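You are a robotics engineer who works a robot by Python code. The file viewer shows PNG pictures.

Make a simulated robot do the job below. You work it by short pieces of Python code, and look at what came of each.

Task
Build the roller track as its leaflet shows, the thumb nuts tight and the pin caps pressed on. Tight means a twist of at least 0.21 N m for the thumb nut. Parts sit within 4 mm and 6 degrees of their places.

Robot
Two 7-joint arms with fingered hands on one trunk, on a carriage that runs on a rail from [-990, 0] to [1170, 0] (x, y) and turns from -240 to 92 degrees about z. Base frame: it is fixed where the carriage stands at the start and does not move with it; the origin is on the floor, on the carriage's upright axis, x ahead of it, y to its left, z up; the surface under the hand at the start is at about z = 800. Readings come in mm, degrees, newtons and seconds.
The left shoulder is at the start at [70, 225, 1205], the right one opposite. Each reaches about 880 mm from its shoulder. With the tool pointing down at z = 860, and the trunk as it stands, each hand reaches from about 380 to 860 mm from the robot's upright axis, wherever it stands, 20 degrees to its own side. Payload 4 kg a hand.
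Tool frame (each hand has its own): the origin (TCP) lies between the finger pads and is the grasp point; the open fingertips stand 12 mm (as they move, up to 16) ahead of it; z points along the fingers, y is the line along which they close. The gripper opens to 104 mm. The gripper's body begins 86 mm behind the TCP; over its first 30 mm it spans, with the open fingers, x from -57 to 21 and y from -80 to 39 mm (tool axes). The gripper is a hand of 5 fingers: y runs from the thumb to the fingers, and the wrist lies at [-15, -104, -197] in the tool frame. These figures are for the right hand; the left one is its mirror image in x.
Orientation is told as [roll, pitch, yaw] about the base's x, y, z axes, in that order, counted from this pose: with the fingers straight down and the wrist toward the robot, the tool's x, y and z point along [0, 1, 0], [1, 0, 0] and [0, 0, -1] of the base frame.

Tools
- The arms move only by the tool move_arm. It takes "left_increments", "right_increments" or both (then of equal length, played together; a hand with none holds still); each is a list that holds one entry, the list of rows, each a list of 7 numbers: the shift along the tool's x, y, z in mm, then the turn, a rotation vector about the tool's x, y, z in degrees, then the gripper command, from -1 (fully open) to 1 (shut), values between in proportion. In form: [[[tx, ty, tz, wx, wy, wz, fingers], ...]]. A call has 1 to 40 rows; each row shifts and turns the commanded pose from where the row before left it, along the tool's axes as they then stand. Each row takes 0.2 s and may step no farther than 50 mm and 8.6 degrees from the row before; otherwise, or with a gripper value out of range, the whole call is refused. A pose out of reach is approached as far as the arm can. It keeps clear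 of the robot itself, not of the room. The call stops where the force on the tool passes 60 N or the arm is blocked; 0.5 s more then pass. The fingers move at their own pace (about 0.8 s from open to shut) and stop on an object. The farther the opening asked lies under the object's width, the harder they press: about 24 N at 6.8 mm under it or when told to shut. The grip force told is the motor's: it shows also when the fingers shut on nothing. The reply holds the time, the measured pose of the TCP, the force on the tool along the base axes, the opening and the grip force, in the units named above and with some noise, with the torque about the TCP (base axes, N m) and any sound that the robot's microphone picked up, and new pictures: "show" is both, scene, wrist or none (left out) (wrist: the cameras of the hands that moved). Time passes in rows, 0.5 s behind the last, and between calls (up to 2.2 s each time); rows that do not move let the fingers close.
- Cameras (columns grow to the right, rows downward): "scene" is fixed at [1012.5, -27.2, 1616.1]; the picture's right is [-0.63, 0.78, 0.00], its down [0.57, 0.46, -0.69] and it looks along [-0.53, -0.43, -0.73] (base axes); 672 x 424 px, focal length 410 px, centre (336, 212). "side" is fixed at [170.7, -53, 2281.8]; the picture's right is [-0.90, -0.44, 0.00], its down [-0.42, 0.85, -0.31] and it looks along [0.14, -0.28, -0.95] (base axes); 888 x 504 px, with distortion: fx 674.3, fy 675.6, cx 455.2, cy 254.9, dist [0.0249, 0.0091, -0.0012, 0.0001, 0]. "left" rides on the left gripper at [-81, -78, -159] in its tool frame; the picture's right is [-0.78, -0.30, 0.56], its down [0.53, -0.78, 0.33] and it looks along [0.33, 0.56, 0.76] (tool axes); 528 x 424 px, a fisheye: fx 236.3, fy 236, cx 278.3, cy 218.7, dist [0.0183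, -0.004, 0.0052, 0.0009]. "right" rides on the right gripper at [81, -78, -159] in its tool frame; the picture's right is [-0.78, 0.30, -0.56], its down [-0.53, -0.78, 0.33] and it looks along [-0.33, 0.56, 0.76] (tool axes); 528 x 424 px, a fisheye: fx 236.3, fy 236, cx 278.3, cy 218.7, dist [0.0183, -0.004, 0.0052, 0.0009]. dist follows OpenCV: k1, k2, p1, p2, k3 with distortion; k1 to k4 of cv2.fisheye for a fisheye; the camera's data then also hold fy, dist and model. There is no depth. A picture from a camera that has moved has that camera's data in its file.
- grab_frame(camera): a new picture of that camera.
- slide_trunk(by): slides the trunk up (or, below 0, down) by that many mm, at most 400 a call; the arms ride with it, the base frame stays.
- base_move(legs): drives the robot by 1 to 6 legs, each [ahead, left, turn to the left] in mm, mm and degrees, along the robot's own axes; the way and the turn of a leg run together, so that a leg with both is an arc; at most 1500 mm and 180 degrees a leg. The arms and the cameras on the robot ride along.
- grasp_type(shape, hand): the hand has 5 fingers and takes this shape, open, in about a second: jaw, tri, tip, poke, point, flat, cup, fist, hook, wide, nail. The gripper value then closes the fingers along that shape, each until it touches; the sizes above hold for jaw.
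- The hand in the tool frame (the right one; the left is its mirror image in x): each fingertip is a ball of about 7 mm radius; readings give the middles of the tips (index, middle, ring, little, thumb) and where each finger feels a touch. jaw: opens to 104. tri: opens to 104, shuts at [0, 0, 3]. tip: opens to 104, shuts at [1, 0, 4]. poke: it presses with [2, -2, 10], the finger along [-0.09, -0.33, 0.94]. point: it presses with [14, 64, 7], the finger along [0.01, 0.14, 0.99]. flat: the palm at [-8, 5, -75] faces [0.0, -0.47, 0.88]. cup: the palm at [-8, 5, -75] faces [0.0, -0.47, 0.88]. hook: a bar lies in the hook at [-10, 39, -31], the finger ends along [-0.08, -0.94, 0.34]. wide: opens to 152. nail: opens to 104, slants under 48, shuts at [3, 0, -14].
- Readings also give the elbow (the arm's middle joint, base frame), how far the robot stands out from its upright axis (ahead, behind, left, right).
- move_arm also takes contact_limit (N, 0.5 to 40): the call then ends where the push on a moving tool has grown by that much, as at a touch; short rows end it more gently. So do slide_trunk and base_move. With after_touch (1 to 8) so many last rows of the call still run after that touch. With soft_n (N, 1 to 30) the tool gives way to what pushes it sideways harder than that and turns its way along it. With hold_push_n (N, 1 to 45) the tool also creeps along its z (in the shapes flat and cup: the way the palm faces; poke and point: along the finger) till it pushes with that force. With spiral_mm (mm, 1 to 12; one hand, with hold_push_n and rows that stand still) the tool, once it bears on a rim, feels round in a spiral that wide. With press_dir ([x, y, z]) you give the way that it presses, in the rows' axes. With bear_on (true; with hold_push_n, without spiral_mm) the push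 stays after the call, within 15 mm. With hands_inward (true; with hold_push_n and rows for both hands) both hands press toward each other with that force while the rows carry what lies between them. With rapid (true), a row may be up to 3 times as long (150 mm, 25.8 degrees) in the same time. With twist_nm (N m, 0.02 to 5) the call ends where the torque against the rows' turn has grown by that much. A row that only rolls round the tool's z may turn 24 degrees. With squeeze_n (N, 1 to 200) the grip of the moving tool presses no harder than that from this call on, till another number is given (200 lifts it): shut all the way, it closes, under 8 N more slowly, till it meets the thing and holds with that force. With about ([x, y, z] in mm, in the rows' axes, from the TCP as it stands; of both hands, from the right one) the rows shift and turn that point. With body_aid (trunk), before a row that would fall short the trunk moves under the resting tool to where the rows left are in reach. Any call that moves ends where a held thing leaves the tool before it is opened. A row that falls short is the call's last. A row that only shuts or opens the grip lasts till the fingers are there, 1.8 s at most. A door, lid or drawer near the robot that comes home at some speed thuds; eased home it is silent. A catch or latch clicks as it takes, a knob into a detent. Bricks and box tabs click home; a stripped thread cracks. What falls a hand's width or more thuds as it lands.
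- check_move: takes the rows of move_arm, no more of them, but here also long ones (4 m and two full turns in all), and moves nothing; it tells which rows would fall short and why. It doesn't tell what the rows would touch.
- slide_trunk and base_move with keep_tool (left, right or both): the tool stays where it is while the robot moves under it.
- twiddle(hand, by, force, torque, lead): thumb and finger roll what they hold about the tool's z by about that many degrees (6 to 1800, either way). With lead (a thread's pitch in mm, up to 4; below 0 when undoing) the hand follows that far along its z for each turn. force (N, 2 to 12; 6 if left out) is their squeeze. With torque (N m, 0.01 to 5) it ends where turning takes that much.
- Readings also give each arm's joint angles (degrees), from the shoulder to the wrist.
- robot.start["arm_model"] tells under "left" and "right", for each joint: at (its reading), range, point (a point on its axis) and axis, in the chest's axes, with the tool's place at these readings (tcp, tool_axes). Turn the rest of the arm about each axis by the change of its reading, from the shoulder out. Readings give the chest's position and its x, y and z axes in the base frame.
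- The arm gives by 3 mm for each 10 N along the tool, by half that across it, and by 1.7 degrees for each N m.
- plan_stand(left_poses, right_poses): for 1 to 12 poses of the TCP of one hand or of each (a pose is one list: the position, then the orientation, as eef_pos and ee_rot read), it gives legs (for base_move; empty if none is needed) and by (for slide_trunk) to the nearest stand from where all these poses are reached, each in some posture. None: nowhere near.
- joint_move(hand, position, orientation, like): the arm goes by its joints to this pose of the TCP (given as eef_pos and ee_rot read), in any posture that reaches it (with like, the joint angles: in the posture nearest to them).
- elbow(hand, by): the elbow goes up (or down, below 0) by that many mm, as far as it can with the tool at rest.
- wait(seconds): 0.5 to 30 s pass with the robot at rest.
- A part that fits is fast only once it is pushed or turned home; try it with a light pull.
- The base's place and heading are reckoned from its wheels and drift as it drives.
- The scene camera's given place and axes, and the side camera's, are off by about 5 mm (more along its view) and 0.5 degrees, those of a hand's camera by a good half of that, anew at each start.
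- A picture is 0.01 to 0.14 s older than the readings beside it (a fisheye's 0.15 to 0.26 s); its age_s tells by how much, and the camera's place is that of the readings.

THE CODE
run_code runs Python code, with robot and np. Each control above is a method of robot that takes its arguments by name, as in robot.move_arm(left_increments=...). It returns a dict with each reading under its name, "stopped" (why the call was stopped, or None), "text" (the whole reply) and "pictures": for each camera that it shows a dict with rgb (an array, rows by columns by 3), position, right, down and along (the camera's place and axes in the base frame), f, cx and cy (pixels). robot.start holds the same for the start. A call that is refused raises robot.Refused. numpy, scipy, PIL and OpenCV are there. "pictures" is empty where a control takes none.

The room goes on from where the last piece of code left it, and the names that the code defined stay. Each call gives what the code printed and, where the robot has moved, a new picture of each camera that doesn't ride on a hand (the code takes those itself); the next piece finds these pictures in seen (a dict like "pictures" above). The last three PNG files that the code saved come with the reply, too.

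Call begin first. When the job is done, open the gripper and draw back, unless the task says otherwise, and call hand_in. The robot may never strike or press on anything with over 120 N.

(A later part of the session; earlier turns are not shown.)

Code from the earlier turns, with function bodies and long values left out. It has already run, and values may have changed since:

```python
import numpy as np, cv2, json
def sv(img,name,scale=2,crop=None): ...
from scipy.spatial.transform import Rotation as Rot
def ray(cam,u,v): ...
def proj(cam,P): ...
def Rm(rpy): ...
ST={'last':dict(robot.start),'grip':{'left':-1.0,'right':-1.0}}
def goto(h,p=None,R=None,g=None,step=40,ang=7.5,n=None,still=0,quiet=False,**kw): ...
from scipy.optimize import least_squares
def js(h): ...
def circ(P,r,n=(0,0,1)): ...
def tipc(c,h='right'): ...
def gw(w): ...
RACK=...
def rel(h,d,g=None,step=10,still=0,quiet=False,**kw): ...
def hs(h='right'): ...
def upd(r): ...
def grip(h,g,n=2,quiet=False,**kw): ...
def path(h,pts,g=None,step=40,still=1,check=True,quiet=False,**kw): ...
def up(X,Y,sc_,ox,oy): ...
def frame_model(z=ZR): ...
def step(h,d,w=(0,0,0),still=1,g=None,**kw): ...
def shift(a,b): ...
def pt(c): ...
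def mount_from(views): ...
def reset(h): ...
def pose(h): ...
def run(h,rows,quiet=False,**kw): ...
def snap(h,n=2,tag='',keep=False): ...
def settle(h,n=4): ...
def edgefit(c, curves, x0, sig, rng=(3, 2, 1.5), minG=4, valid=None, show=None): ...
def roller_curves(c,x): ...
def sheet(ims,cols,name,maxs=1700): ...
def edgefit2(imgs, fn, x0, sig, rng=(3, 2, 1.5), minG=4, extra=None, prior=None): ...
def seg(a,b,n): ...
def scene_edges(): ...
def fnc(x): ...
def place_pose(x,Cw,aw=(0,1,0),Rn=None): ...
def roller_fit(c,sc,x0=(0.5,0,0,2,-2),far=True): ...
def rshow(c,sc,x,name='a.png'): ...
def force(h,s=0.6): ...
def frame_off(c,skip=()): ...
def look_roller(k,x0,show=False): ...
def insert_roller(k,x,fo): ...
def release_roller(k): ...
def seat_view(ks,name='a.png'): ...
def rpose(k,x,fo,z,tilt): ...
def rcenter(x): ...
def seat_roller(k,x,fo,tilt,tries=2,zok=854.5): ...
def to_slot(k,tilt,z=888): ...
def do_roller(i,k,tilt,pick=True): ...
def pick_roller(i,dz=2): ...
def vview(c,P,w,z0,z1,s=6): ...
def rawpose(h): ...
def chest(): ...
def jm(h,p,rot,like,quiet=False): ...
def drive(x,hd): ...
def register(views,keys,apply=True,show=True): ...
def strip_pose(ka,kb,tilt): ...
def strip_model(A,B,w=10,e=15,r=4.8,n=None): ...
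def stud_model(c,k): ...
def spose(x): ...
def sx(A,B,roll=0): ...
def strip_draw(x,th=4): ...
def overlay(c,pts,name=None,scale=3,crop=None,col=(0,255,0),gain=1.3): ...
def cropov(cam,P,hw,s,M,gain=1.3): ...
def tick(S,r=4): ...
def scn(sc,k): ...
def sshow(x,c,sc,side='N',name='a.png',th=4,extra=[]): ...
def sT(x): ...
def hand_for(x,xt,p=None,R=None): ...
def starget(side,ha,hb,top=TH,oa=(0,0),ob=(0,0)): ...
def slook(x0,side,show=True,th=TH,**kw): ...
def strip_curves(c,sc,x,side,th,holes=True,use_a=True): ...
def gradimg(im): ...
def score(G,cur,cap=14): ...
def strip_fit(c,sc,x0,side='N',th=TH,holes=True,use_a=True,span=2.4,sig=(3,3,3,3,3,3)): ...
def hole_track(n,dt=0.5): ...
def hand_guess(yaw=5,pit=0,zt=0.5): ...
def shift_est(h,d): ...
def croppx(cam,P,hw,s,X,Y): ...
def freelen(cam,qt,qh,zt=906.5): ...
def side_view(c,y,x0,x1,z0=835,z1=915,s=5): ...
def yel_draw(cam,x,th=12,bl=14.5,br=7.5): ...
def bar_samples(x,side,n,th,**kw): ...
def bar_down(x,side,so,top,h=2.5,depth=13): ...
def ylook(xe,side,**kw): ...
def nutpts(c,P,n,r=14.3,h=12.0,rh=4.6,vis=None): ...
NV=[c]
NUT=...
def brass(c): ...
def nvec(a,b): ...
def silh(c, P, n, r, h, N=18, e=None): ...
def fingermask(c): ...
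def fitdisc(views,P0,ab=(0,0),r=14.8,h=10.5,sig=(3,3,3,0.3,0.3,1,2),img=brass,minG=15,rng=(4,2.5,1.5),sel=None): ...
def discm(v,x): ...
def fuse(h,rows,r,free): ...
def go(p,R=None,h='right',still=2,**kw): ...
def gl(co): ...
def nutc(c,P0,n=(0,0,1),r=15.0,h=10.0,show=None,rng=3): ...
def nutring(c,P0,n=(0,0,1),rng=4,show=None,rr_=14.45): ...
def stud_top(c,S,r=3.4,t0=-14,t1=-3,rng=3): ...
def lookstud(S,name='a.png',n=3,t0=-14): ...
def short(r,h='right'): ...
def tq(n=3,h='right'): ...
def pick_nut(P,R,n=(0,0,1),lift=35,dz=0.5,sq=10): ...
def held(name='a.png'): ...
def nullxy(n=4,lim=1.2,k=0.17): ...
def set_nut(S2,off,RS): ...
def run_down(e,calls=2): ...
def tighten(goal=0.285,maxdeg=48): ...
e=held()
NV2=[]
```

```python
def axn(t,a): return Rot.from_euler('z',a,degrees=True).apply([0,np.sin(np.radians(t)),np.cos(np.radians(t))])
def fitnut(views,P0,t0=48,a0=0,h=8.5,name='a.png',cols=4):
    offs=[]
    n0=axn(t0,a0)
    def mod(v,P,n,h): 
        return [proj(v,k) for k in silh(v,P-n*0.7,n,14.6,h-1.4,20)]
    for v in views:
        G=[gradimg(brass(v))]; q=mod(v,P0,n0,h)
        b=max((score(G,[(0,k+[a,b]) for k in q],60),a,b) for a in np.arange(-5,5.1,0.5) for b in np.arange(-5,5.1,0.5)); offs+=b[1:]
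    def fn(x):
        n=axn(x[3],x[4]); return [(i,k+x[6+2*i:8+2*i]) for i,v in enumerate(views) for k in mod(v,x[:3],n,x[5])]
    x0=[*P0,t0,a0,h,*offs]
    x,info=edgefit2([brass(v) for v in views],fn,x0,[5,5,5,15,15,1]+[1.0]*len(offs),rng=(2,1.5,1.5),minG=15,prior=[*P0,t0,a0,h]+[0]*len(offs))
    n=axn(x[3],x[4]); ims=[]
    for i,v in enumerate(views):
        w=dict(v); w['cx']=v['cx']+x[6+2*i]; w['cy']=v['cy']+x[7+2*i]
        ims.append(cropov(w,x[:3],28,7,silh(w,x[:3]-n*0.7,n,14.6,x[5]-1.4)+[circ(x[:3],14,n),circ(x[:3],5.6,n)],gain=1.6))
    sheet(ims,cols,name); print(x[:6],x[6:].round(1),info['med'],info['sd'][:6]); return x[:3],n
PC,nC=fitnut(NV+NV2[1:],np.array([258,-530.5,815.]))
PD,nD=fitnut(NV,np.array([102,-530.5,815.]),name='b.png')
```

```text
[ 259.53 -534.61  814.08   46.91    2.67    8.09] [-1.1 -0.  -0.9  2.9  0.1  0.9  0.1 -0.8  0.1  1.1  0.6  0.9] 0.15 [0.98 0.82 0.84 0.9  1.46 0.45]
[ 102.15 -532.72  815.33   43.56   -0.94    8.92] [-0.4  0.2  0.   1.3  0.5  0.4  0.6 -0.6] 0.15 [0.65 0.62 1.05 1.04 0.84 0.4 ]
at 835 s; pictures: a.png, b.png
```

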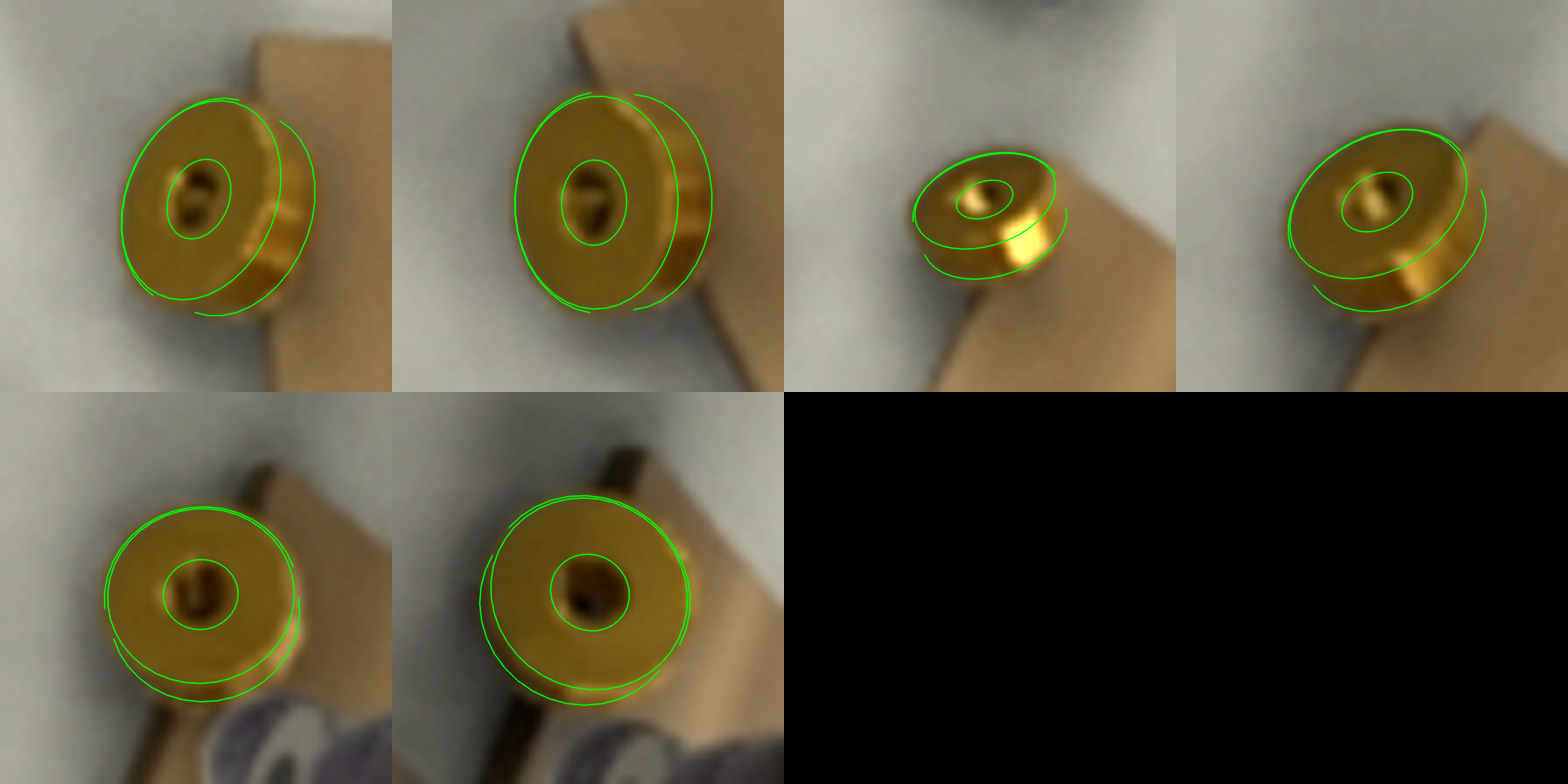

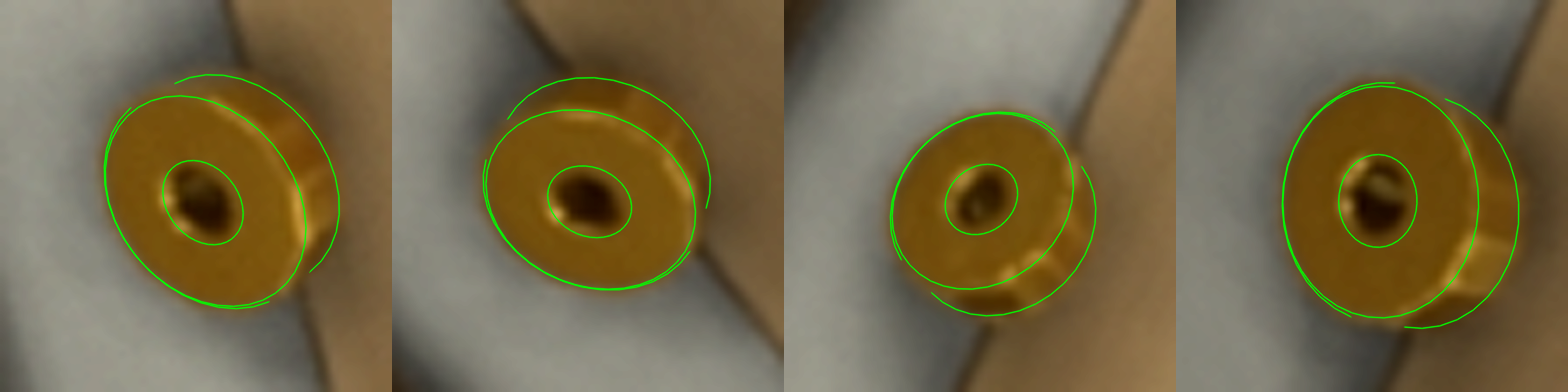

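```python
print(RACK if not isinstance(RACK,dict) else RACK)
def nutface(c,P0,n,zfix=815.3,show='a.png',h=8.3):
    # silhouette fit, top centre kept at zfix
    def mod(P): return [proj(c,k) for k in silh(c,P-n*0.7,n,14.6,h-1.4,20)]
    P0=np.array([P0[0],P0[1],zfix]); B=brass(c); G=[gradimg(B)]
    fn=lambda x:[(0,k) for k in mod(P0+[x[0],x[1],0])]
    b=max((score(G,fn([a,b]),60),a,b) for a in np.arange(-5,5.1,0.5) for b in np.arange(-6,6.1,0.5))
    x,info=edgefit2([B],fn,b[1:],[4,4],rng=(1.5,1.5),minG=15); P=P0+[x[0],x[1],0]
    M=silh(c,P-n*0.7,n,14.6,h-1.4)+[circ(P,14,n),circ(P,5.6,n)]+tipc(c)
    sheet([cropov(c,P,45,9,[],gain=1.6),cropov(c,P,45,9,M,gain=1.6)],2,show); print('top',P,info); return P
RT=Rm((-22,0,0)); nC=axn(46,1.5)
Q=PC+[0,1,1]-4*nC; T=Q-3.5*RT[:,2]
r=go(T-RT[:,2]*22,RT,step=15,still=3); c=snap('right',3); PC2=nutface(c,PC,nC); js('right')
sv(c['rgb'],'b.png',2)
```

```text
[array([ 193.6, -404.5,  829. ]), array([ 141.7, -403.5,  829. ]), array([  89.8, -402.5,  829. ]), array([  37.8, -401.5,  829. ]), array([ -14.2, -400.3,  829. ]), array([ -66.2, -399.2,  829. ]), array([-118.2, -398.1,  829. ]), array([-170.3, -397.1,  829. ])]
top [ 259.23 -535.21  815.3 ] {'n': [(36, 40)], 'med': 0.25, 'sd': array([0.1 , 0.13])}
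right q [33.2, 49.1, -54.1, 115.5, 37.7, -54.8, -8.1] elbow [-160.5, -421.9, 1015.5]
at 836 s; pictures: scene, side, a.png, b.png
```

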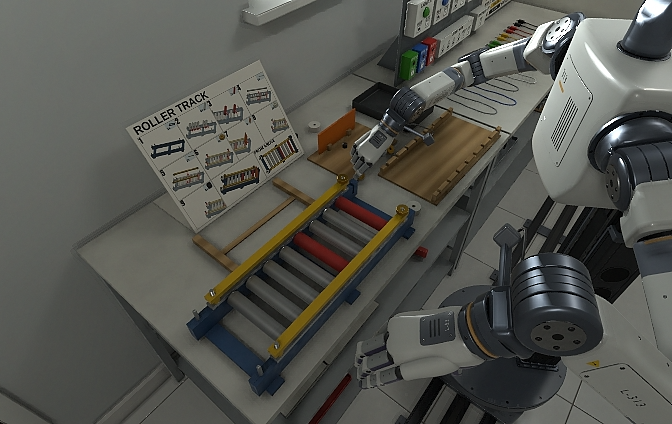

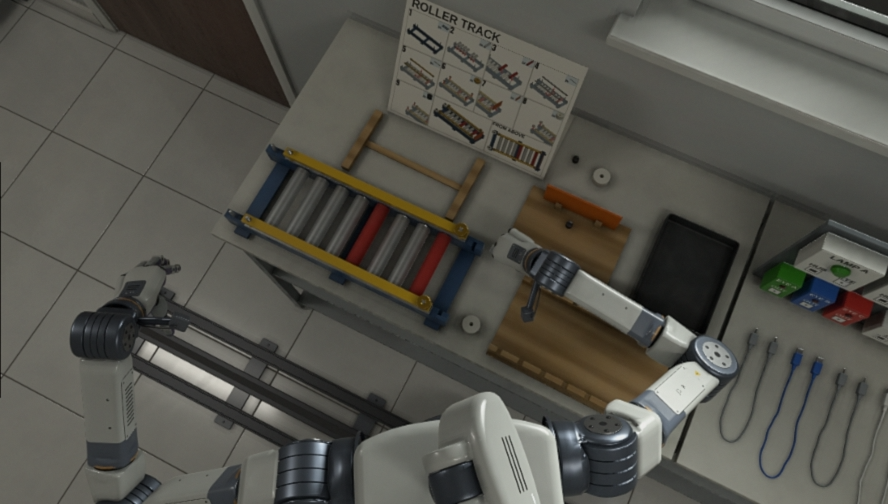

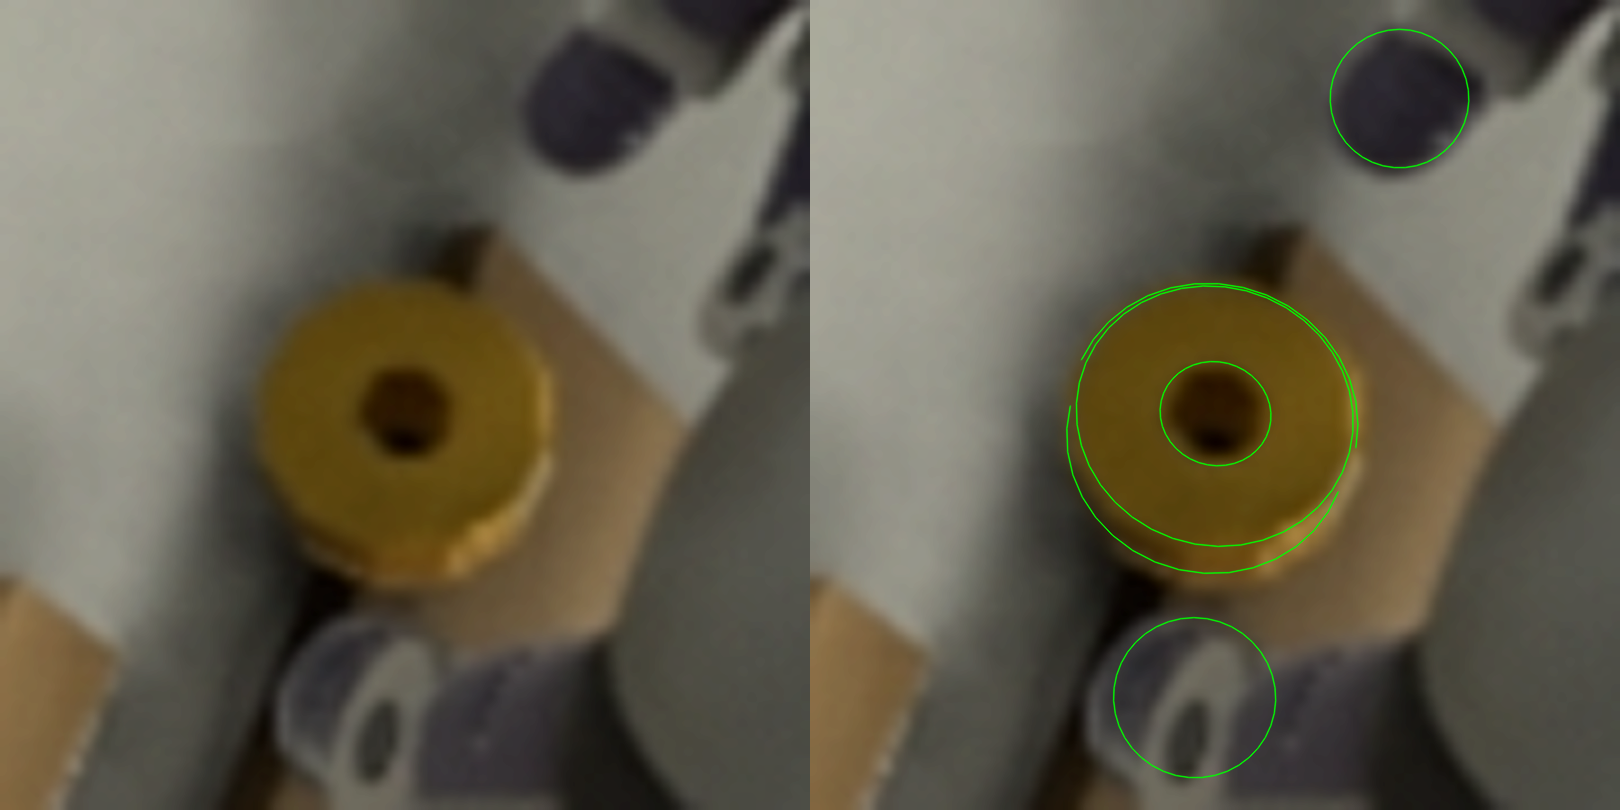

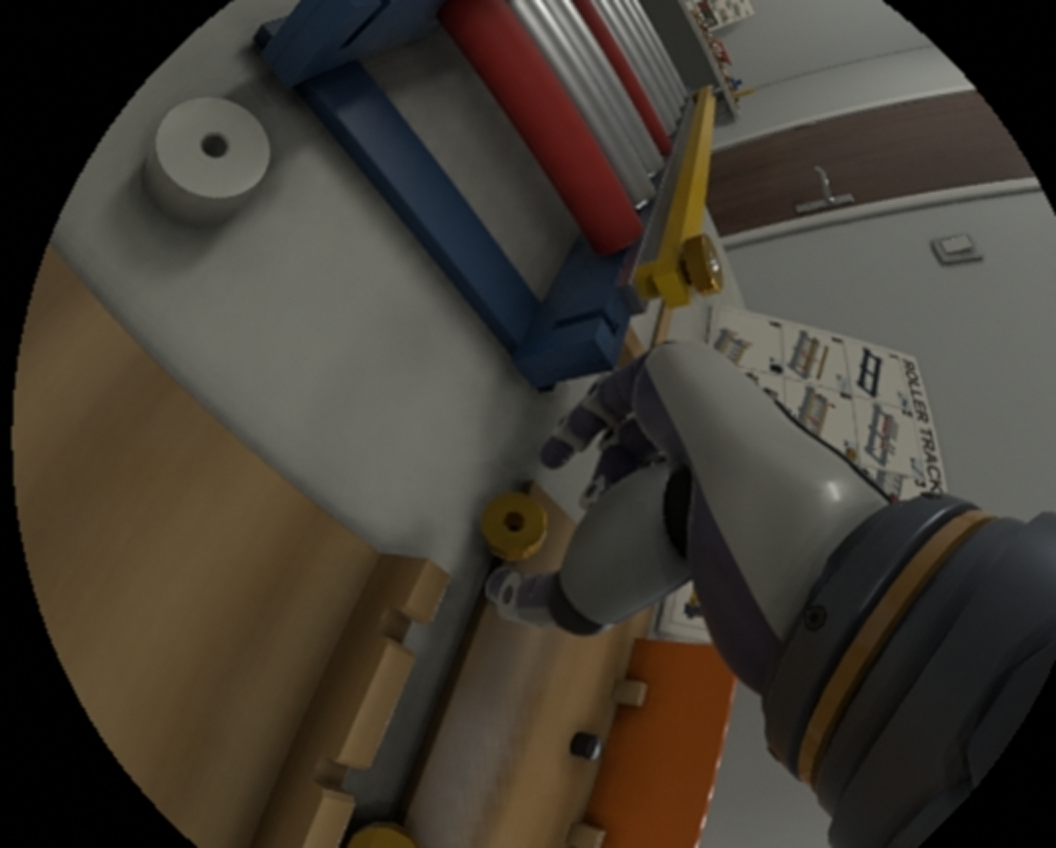

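```python
Q=PC2-4*nC; T=Q-3.5*RT[:,2]+1.0*RT[:,1]
go(T-RT[:,2]*14,RT,step=10)
r=goto('right',T,RT,step=2,still=1,contact_limit=2.5); hs()
c=snap('right',3); PC3=nutface(c,PC2,nC); p,R=pose('right'); print(R.T@(PC3-4*nC-p))
```

```text
right t 838.7 p [260.6, -537.4, 816.9] r [-22.1, 0.2, 0.1] F [-0.4, -0.1, -0.1] T [-0.05, 0.01, -0.03] w 50.1 g 0.0
  STOPPED: stopped in row 8 (right hand): the force on the tool changed by as much as was asked; the commanded pose now lies on the row's line, as far along as the tool got
  tips [[0.4, 31.6, 3.9], [-7.6, -3.3, -46.8], [-24.8, -7.1, -56.5], [-36.5, -8.8, -62.1], [0.2, -33.2, 2.4]] touch None
top [ 258.92 -534.63  815.3 ] {'n': [(35, 40)], 'med': 0.25, 'sd': array([0.1 , 0.16])}
[ 0.64 -1.77  3.96]
at 839 s; pictures: scene, side, a.png
```

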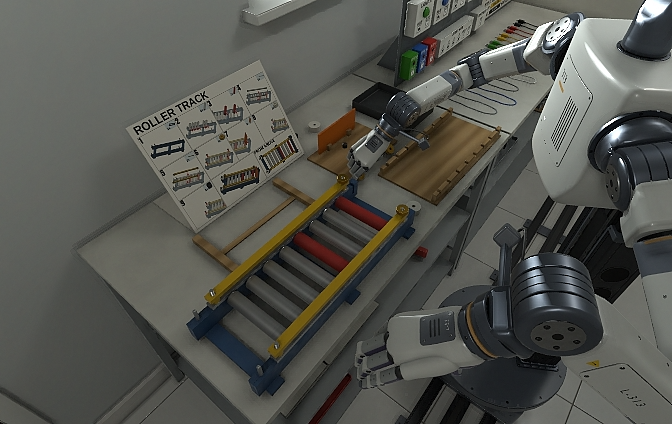

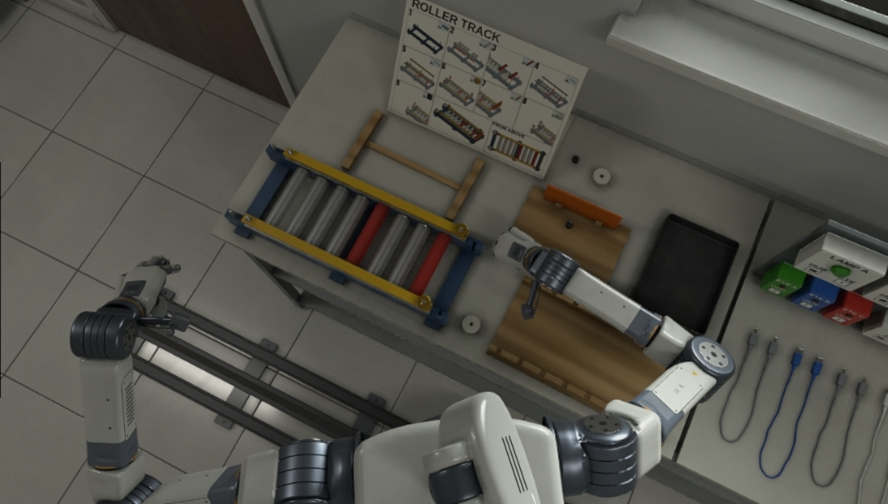

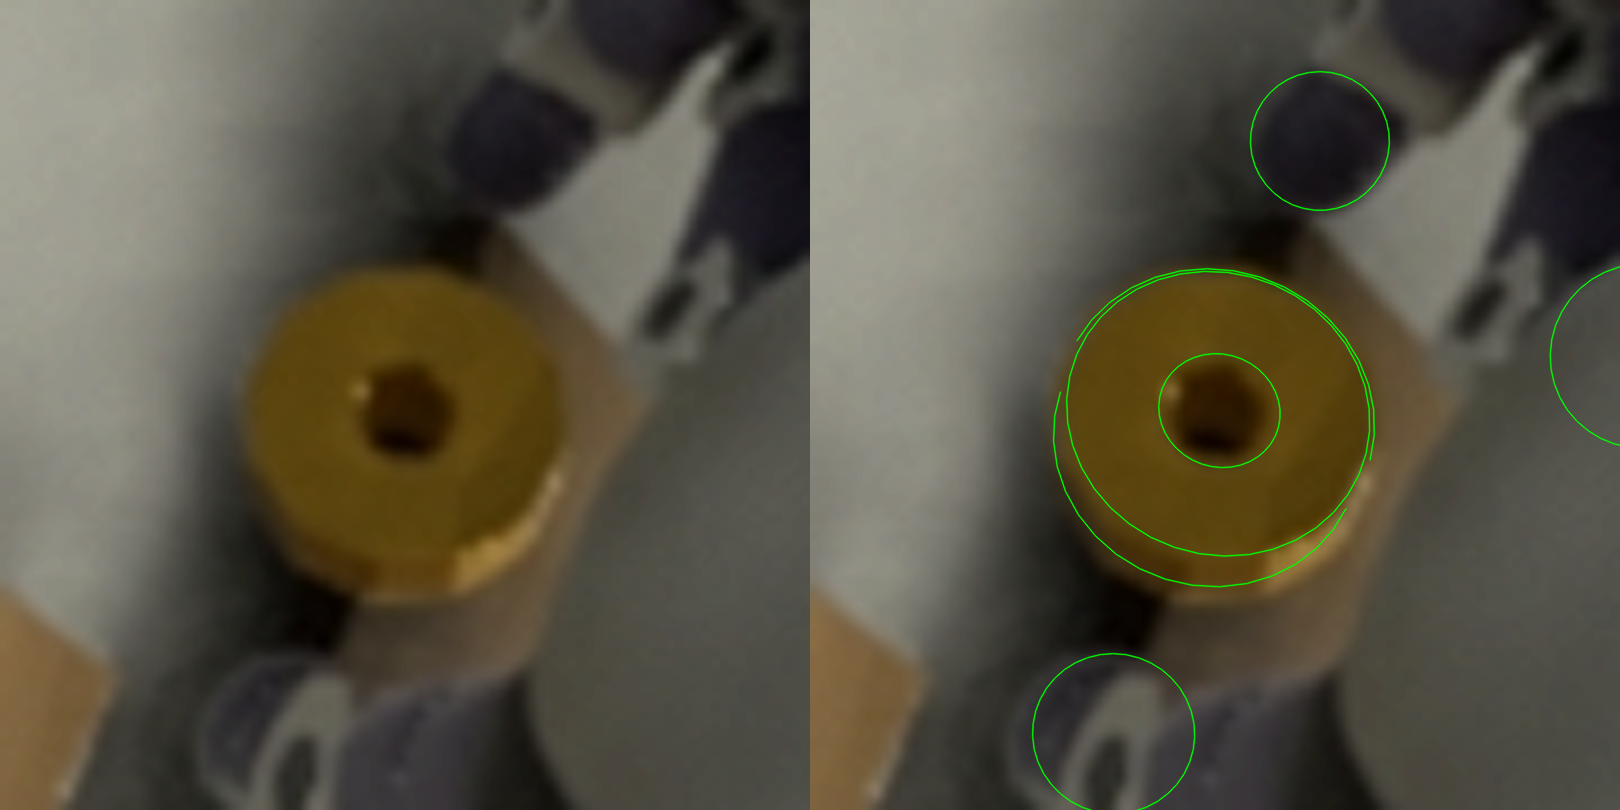

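```python
step('right',R@np.array([0.5,-0.5,0]),still=1)
r=grip('right',1,3,squeeze_n=10); hs()
r=rel('right',(0,6,35),step=6,still=2); hs()
c=snap('right',3); p,R=pose('right')
def inhand(c,n_tool,P_tool,name='a.png',h=8.6):
    p,R=c['tcp'],c['R']
    def nn(x): return R@Rot.from_rotvec(np.radians([x[2],x[3],0])).apply(n_tool)
    def PP(x): return p+R@(np.array(P_tool)+[x[0],x[1],0])+4*nn(x)
    def fn(x): return [(0,proj(c,k)) for k in silh(c,PP(x)-nn(x)*0.7,nn(x),14.6,h-1.4,20)]
    B=brass(c); G=[gradimg(B)]
    b=max((score(G,fn([a,b,0,t]),60),a,b,0,t) for a in np.arange(-3,3.1,1) for b in np.arange(-3,3.1,1) for t in range(-20,21,5))
    x,info=edgefit2([B],fn,b[1:],[3,3,3,15],rng=(1.5,1.5),minG=15); P=PP(x); n=nn(x)
    M=silh(c,P-n*0.7,n,14.6,h-1.4)+[circ(P,14,n),circ(P,5.6,n)]+tipc(c)
    sheet([cropov(c,P,45,9,[],gain=1.6),cropov(c,P,45,9,M,gain=1.6)],2,name); print(x,info,'n tool',R.T@n); return R.T@(P-p),R.T@n
Pt,nt=inhand(c,RT.T@nC,(0.3,-1.5,3.5))
```

```text
right t 840.8 p [260.6, -537.2, 817.3] r [-22.1, 0.2, 0.1] F [-0.6, 0.7, 1.4] T [0.01, 0.01, 0.01] w 29.2 g 0.0
  tips [[-0.9, 28.1, 5.1], [-7.6, -3.3, -46.8], [-24.8, -7.1, -56.5], [-36.5, -8.8, -62.1], [0.4, -18.6, 2.5]] touch [[-3.5, 30.1, 11.9], None, None, None, [-2.9, -18.1, 9.9]]
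right t 842.6 p [260.5, -531.8, 850.4] r [-22.1, 0.2, 0.1] F [-0.3, 0.5, 0.2] T [-0.03, -0.01, 0.0] w 23.1 g 10.1
  tips [[0.6, 23.5, 4.3], [-7.8, -2.8, -56.8], [-25.1, -5.9, -64.7], [-36.4, -5.7, -68.9], [-0.2, -13.3, 3.4]] touch [[-0.1, 20.4, 3.6], None, None, None, [-0.3, -7.8, 3.3]]
[ 3.26  5.68 -0.02  0.74] {'n': [(12, 40)], 'med': 0.32, 'sd': array([0.16, 0.38, 2.98, 7.84])} n tool [ 0.39 -0.02 -0.92]
at 843 s; pictures: scene, side, a.png
```

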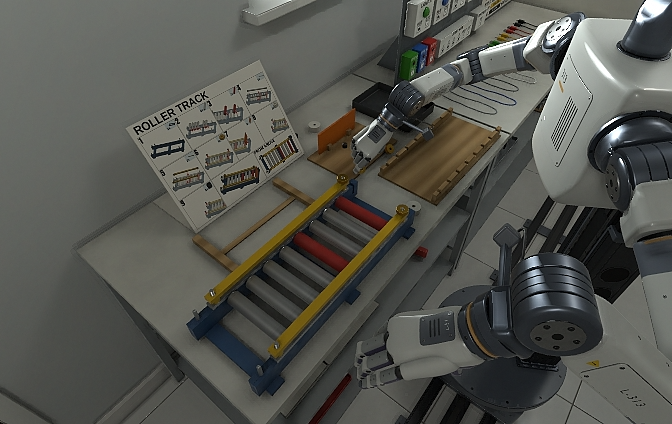

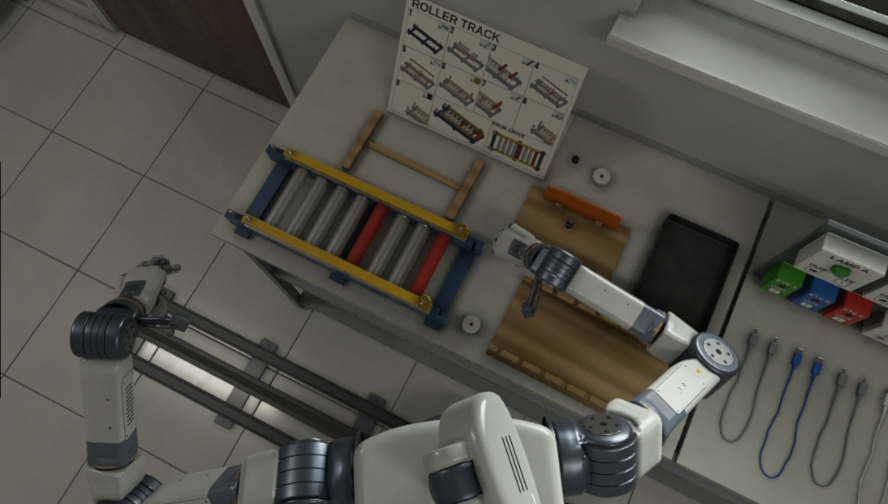

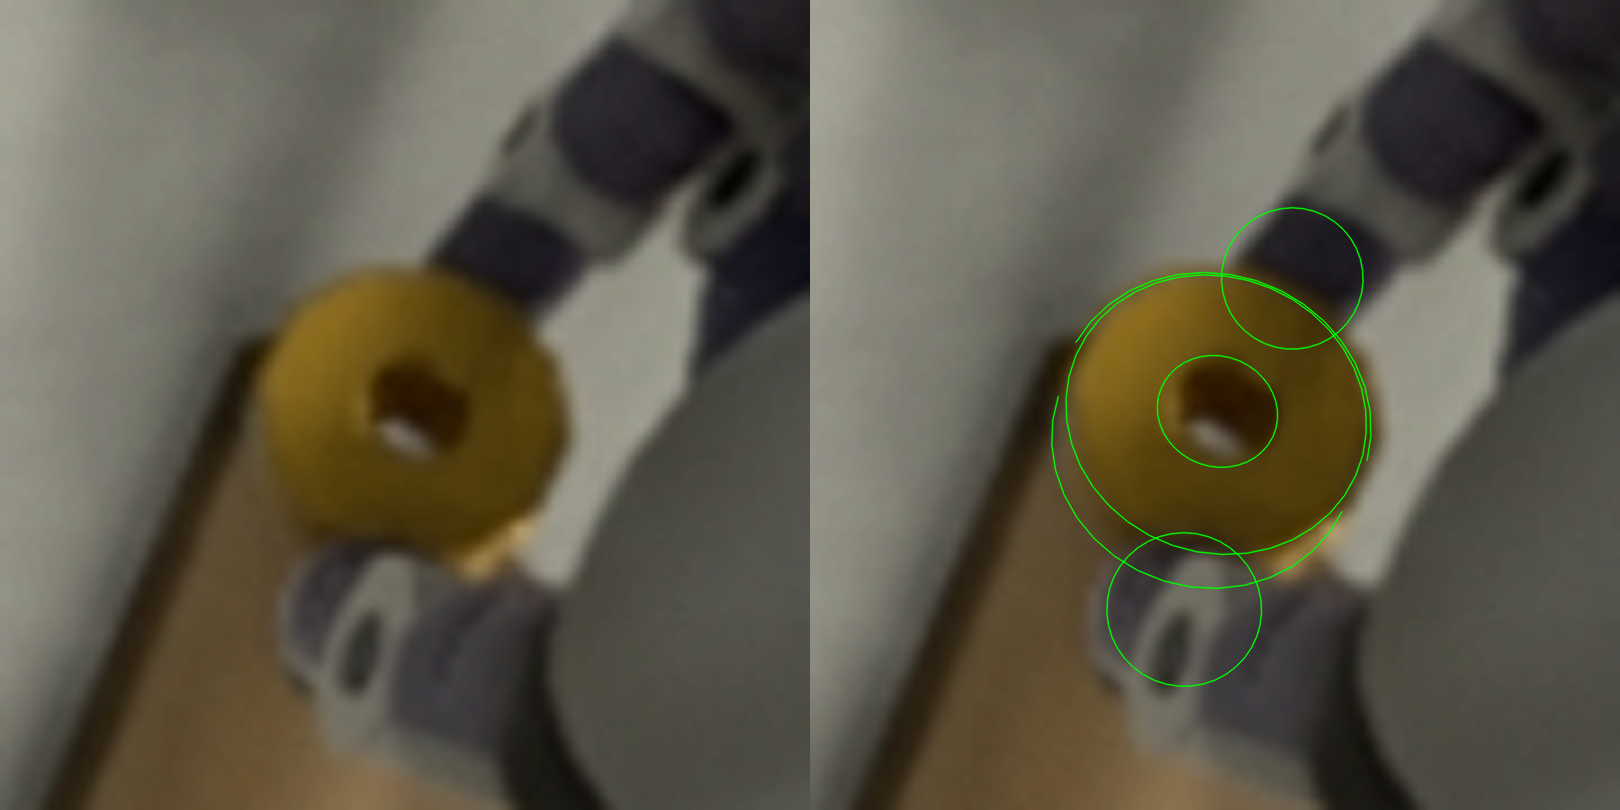

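```python
P=p+R@Pt; q0=proj(c,P).round().astype(int)-45
top=np.array(up(415,410,9,q0[0],q0[1])); bot=np.array(up(395,462,9,q0[0],q0[1])); print(top,bot,proj(c,P))
d=ray(c,*top); 
# top centre: on its ray, with the disc's mid-plane through the two touch points
M_=p+R@np.array([-0.2,6.3,3.45])
def sol(x):
    n=R@Rot.from_rotvec(np.radians([x[0],x[1],0])).apply([0,0,-1]); Pp=c['position']+d*x[2]
    return np.r_[proj(c,Pp-15*n)-bot,(Pp-4*n-M_)@n/1.5,x[0]/8]
s=least_squares(sol,[0,-24,175]); n_=Rot.from_rotvec(np.radians([s.x[0],s.x[1],0])).apply([0,0,-1]); Pp=c['position']+d*s.x[2]
print(s.x,s.fun,n_,R.T@(Pp-p),R.T@(Pp-p)-4*n_)
ntool=n_; Ptool=R.T@(Pp-p)
```

```text
[266.67 248.11] [264.44 253.89] [265.8  248.14]
[ -3.69 -23.89 197.82] [-0.08  0.2  -0.01 -0.46] [ 0.4  -0.06 -0.91] [3.9  5.17 0.98] [2.28 5.42 4.63]
at 843 s; pictures: none, as the robot has not moved
```

```python
RP=Rm((24,0,0)); print(RP@ntool)
B=np.array([225,-583,806.3]); T=B-RP@(Ptool-16*ntool); print(T)
r=path('right',[((250,-545,875),Rm((-5,0,0))),(T+[0,0,40],RP),(T+[0,0,10],RP)],step=20,still=2); js('right'); hs()
if r is not None:
    c=snap('right',2); i1=cropov(c,T+[0,0,10],45,9,[],gain=1.6)
    r=rel('right',(0,0,-14),step=1.5,contact_limit=2.5); hs(); print(pose('right')[0])
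    c=snap('right',2); sheet([i1,cropov(c,pose('right')[0],45,9,[],gain=1.6)],2,'a.png')
```

```text
[-0.06 -0.    1.  ]
[ 218.83 -586.99  821.58]
right t 844.9 p [217.5, -585.0, 830.4] r [24.2, 0.0, 0.0] F [-0.1, -0.1, -0.7] T [0.02, -0.02, 0.01] w 24.0 g 10.3
right q [44.4, 42.5, -46.3, 71.3, 99.1, -75.3, -40.7] elbow [-109.7, -450.6, 1027.4]
  tips [[0.6, 23.5, 4.3], [-8.2, -1.5, -59.9], [-25.2, -5.4, -64.3], [-37.1, -5.9, -70.3], [1.7, -13.5, 2.5]] touch [[0.2, 20.4, 3.1], None, None, None, [2.1, -8.2, 3.8]]
right t 847.4 p [218.0, -587.4, 820.3] r [24.1, 0.1, 0.0] F [-0.9, -0.3, -0.1] T [0.02, 0.03, -0.03] w 23.1 g 9.2
  STOPPED: stopped in row 10 (right hand): the force on the tool changed by as much as was asked; the commanded pose now lies on the row's line, as far along as the tool got
  tips [[0.6, 23.5, 4.3], [-8.2, -1.5, -59.9], [-25.2, -5.4, -64.3], [-37.1, -5.9, -70.3], [0.7, -13.2, 2.6]] touch [[0.0, 18.8, 3.6], None, None, None, [0.2, -9.4, 5.0]]
[ 218.16 -586.6   819.83]
at 847 s; pictures: scene, side, a.png
```

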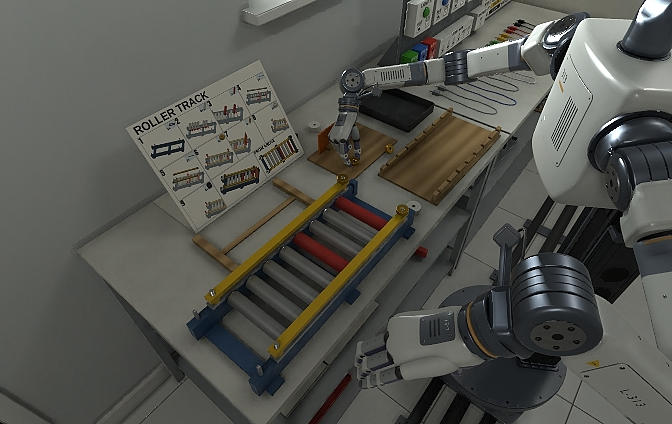

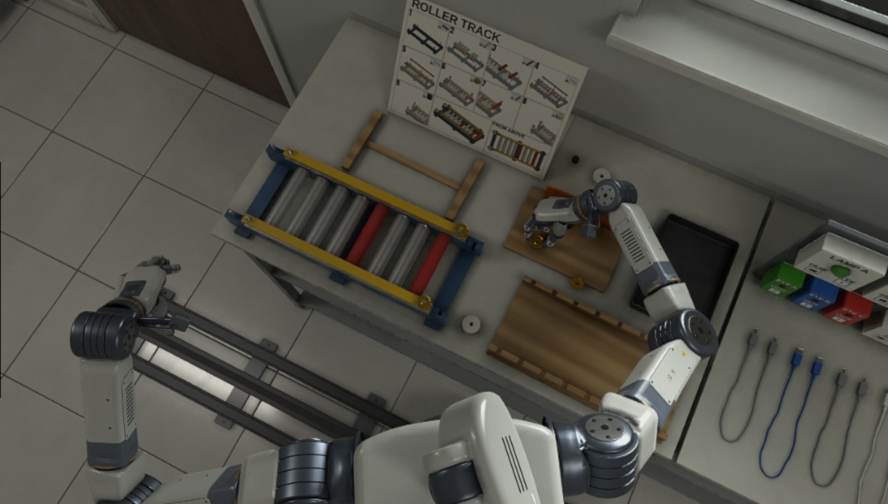

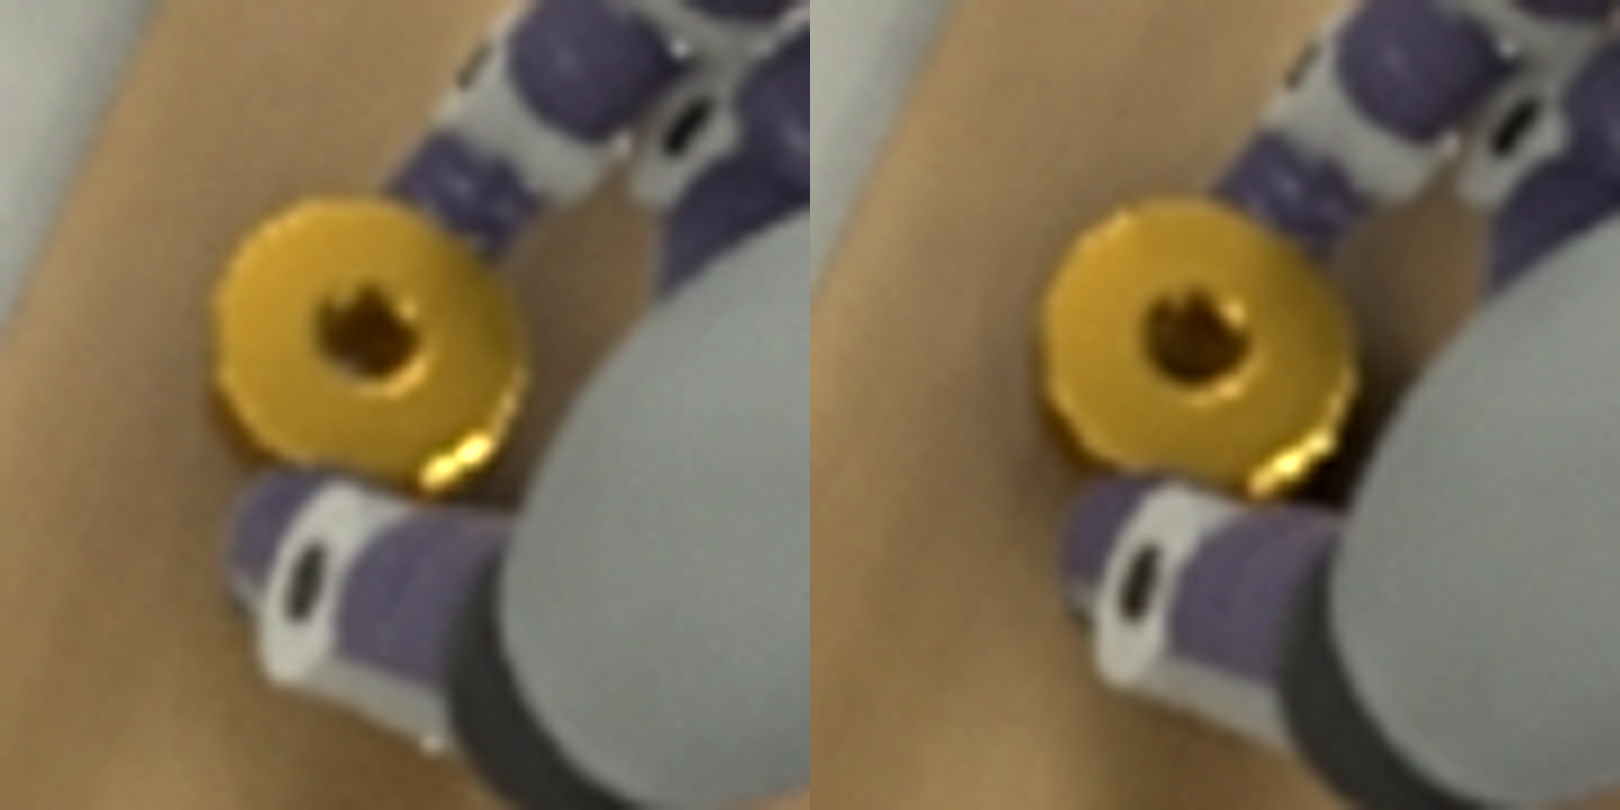

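```python
r=grip('right',gw(54),3,quiet=True); r=rel('right',(0,0,40),step=10,still=1,quiet=True)
c=snap('right',2); PCf,s_=nutring(c,[224,-583,822],show='b.png'); print(PCf,s_)
nD=axn(44,-1); Q=PD+[0,-1,0]-4*nD; T=Q-3.5*RT[:,2]
r=path('right',[((200,-560,885),Rm((0,0,0))),(T-RT[:,2]*55,RT),(T-RT[:,2]*25,RT)],g=gw(46),step=25,still=3); js('right')
c=snap('right',3); PD2=nutface(c,PD,nD); sv(c['rgb'],'c.png',2)
```

```text
[ 220.  -582.5  822. ] 0.026
right t 853.9 p [103.8, -527.7, 839.8] r [-22.1, 0.0, -0.2] F [-0.2, 0.4, -0.4] T [-0.01, -0.02, 0.02] w 46.6 g 0.1
right q [14.1, 79.3, -44.6, 124.7, 47.8, -31.5, -11.9] elbow [-288.6, -370.7, 1135.5]
top [ 103.27 -533.05  815.3 ] {'n': [(34, 40)], 'med': 0.23, 'sd': array([0.11, 0.14])}
at 854 s; pictures: scene, side, b.png, a.png, c.png
```

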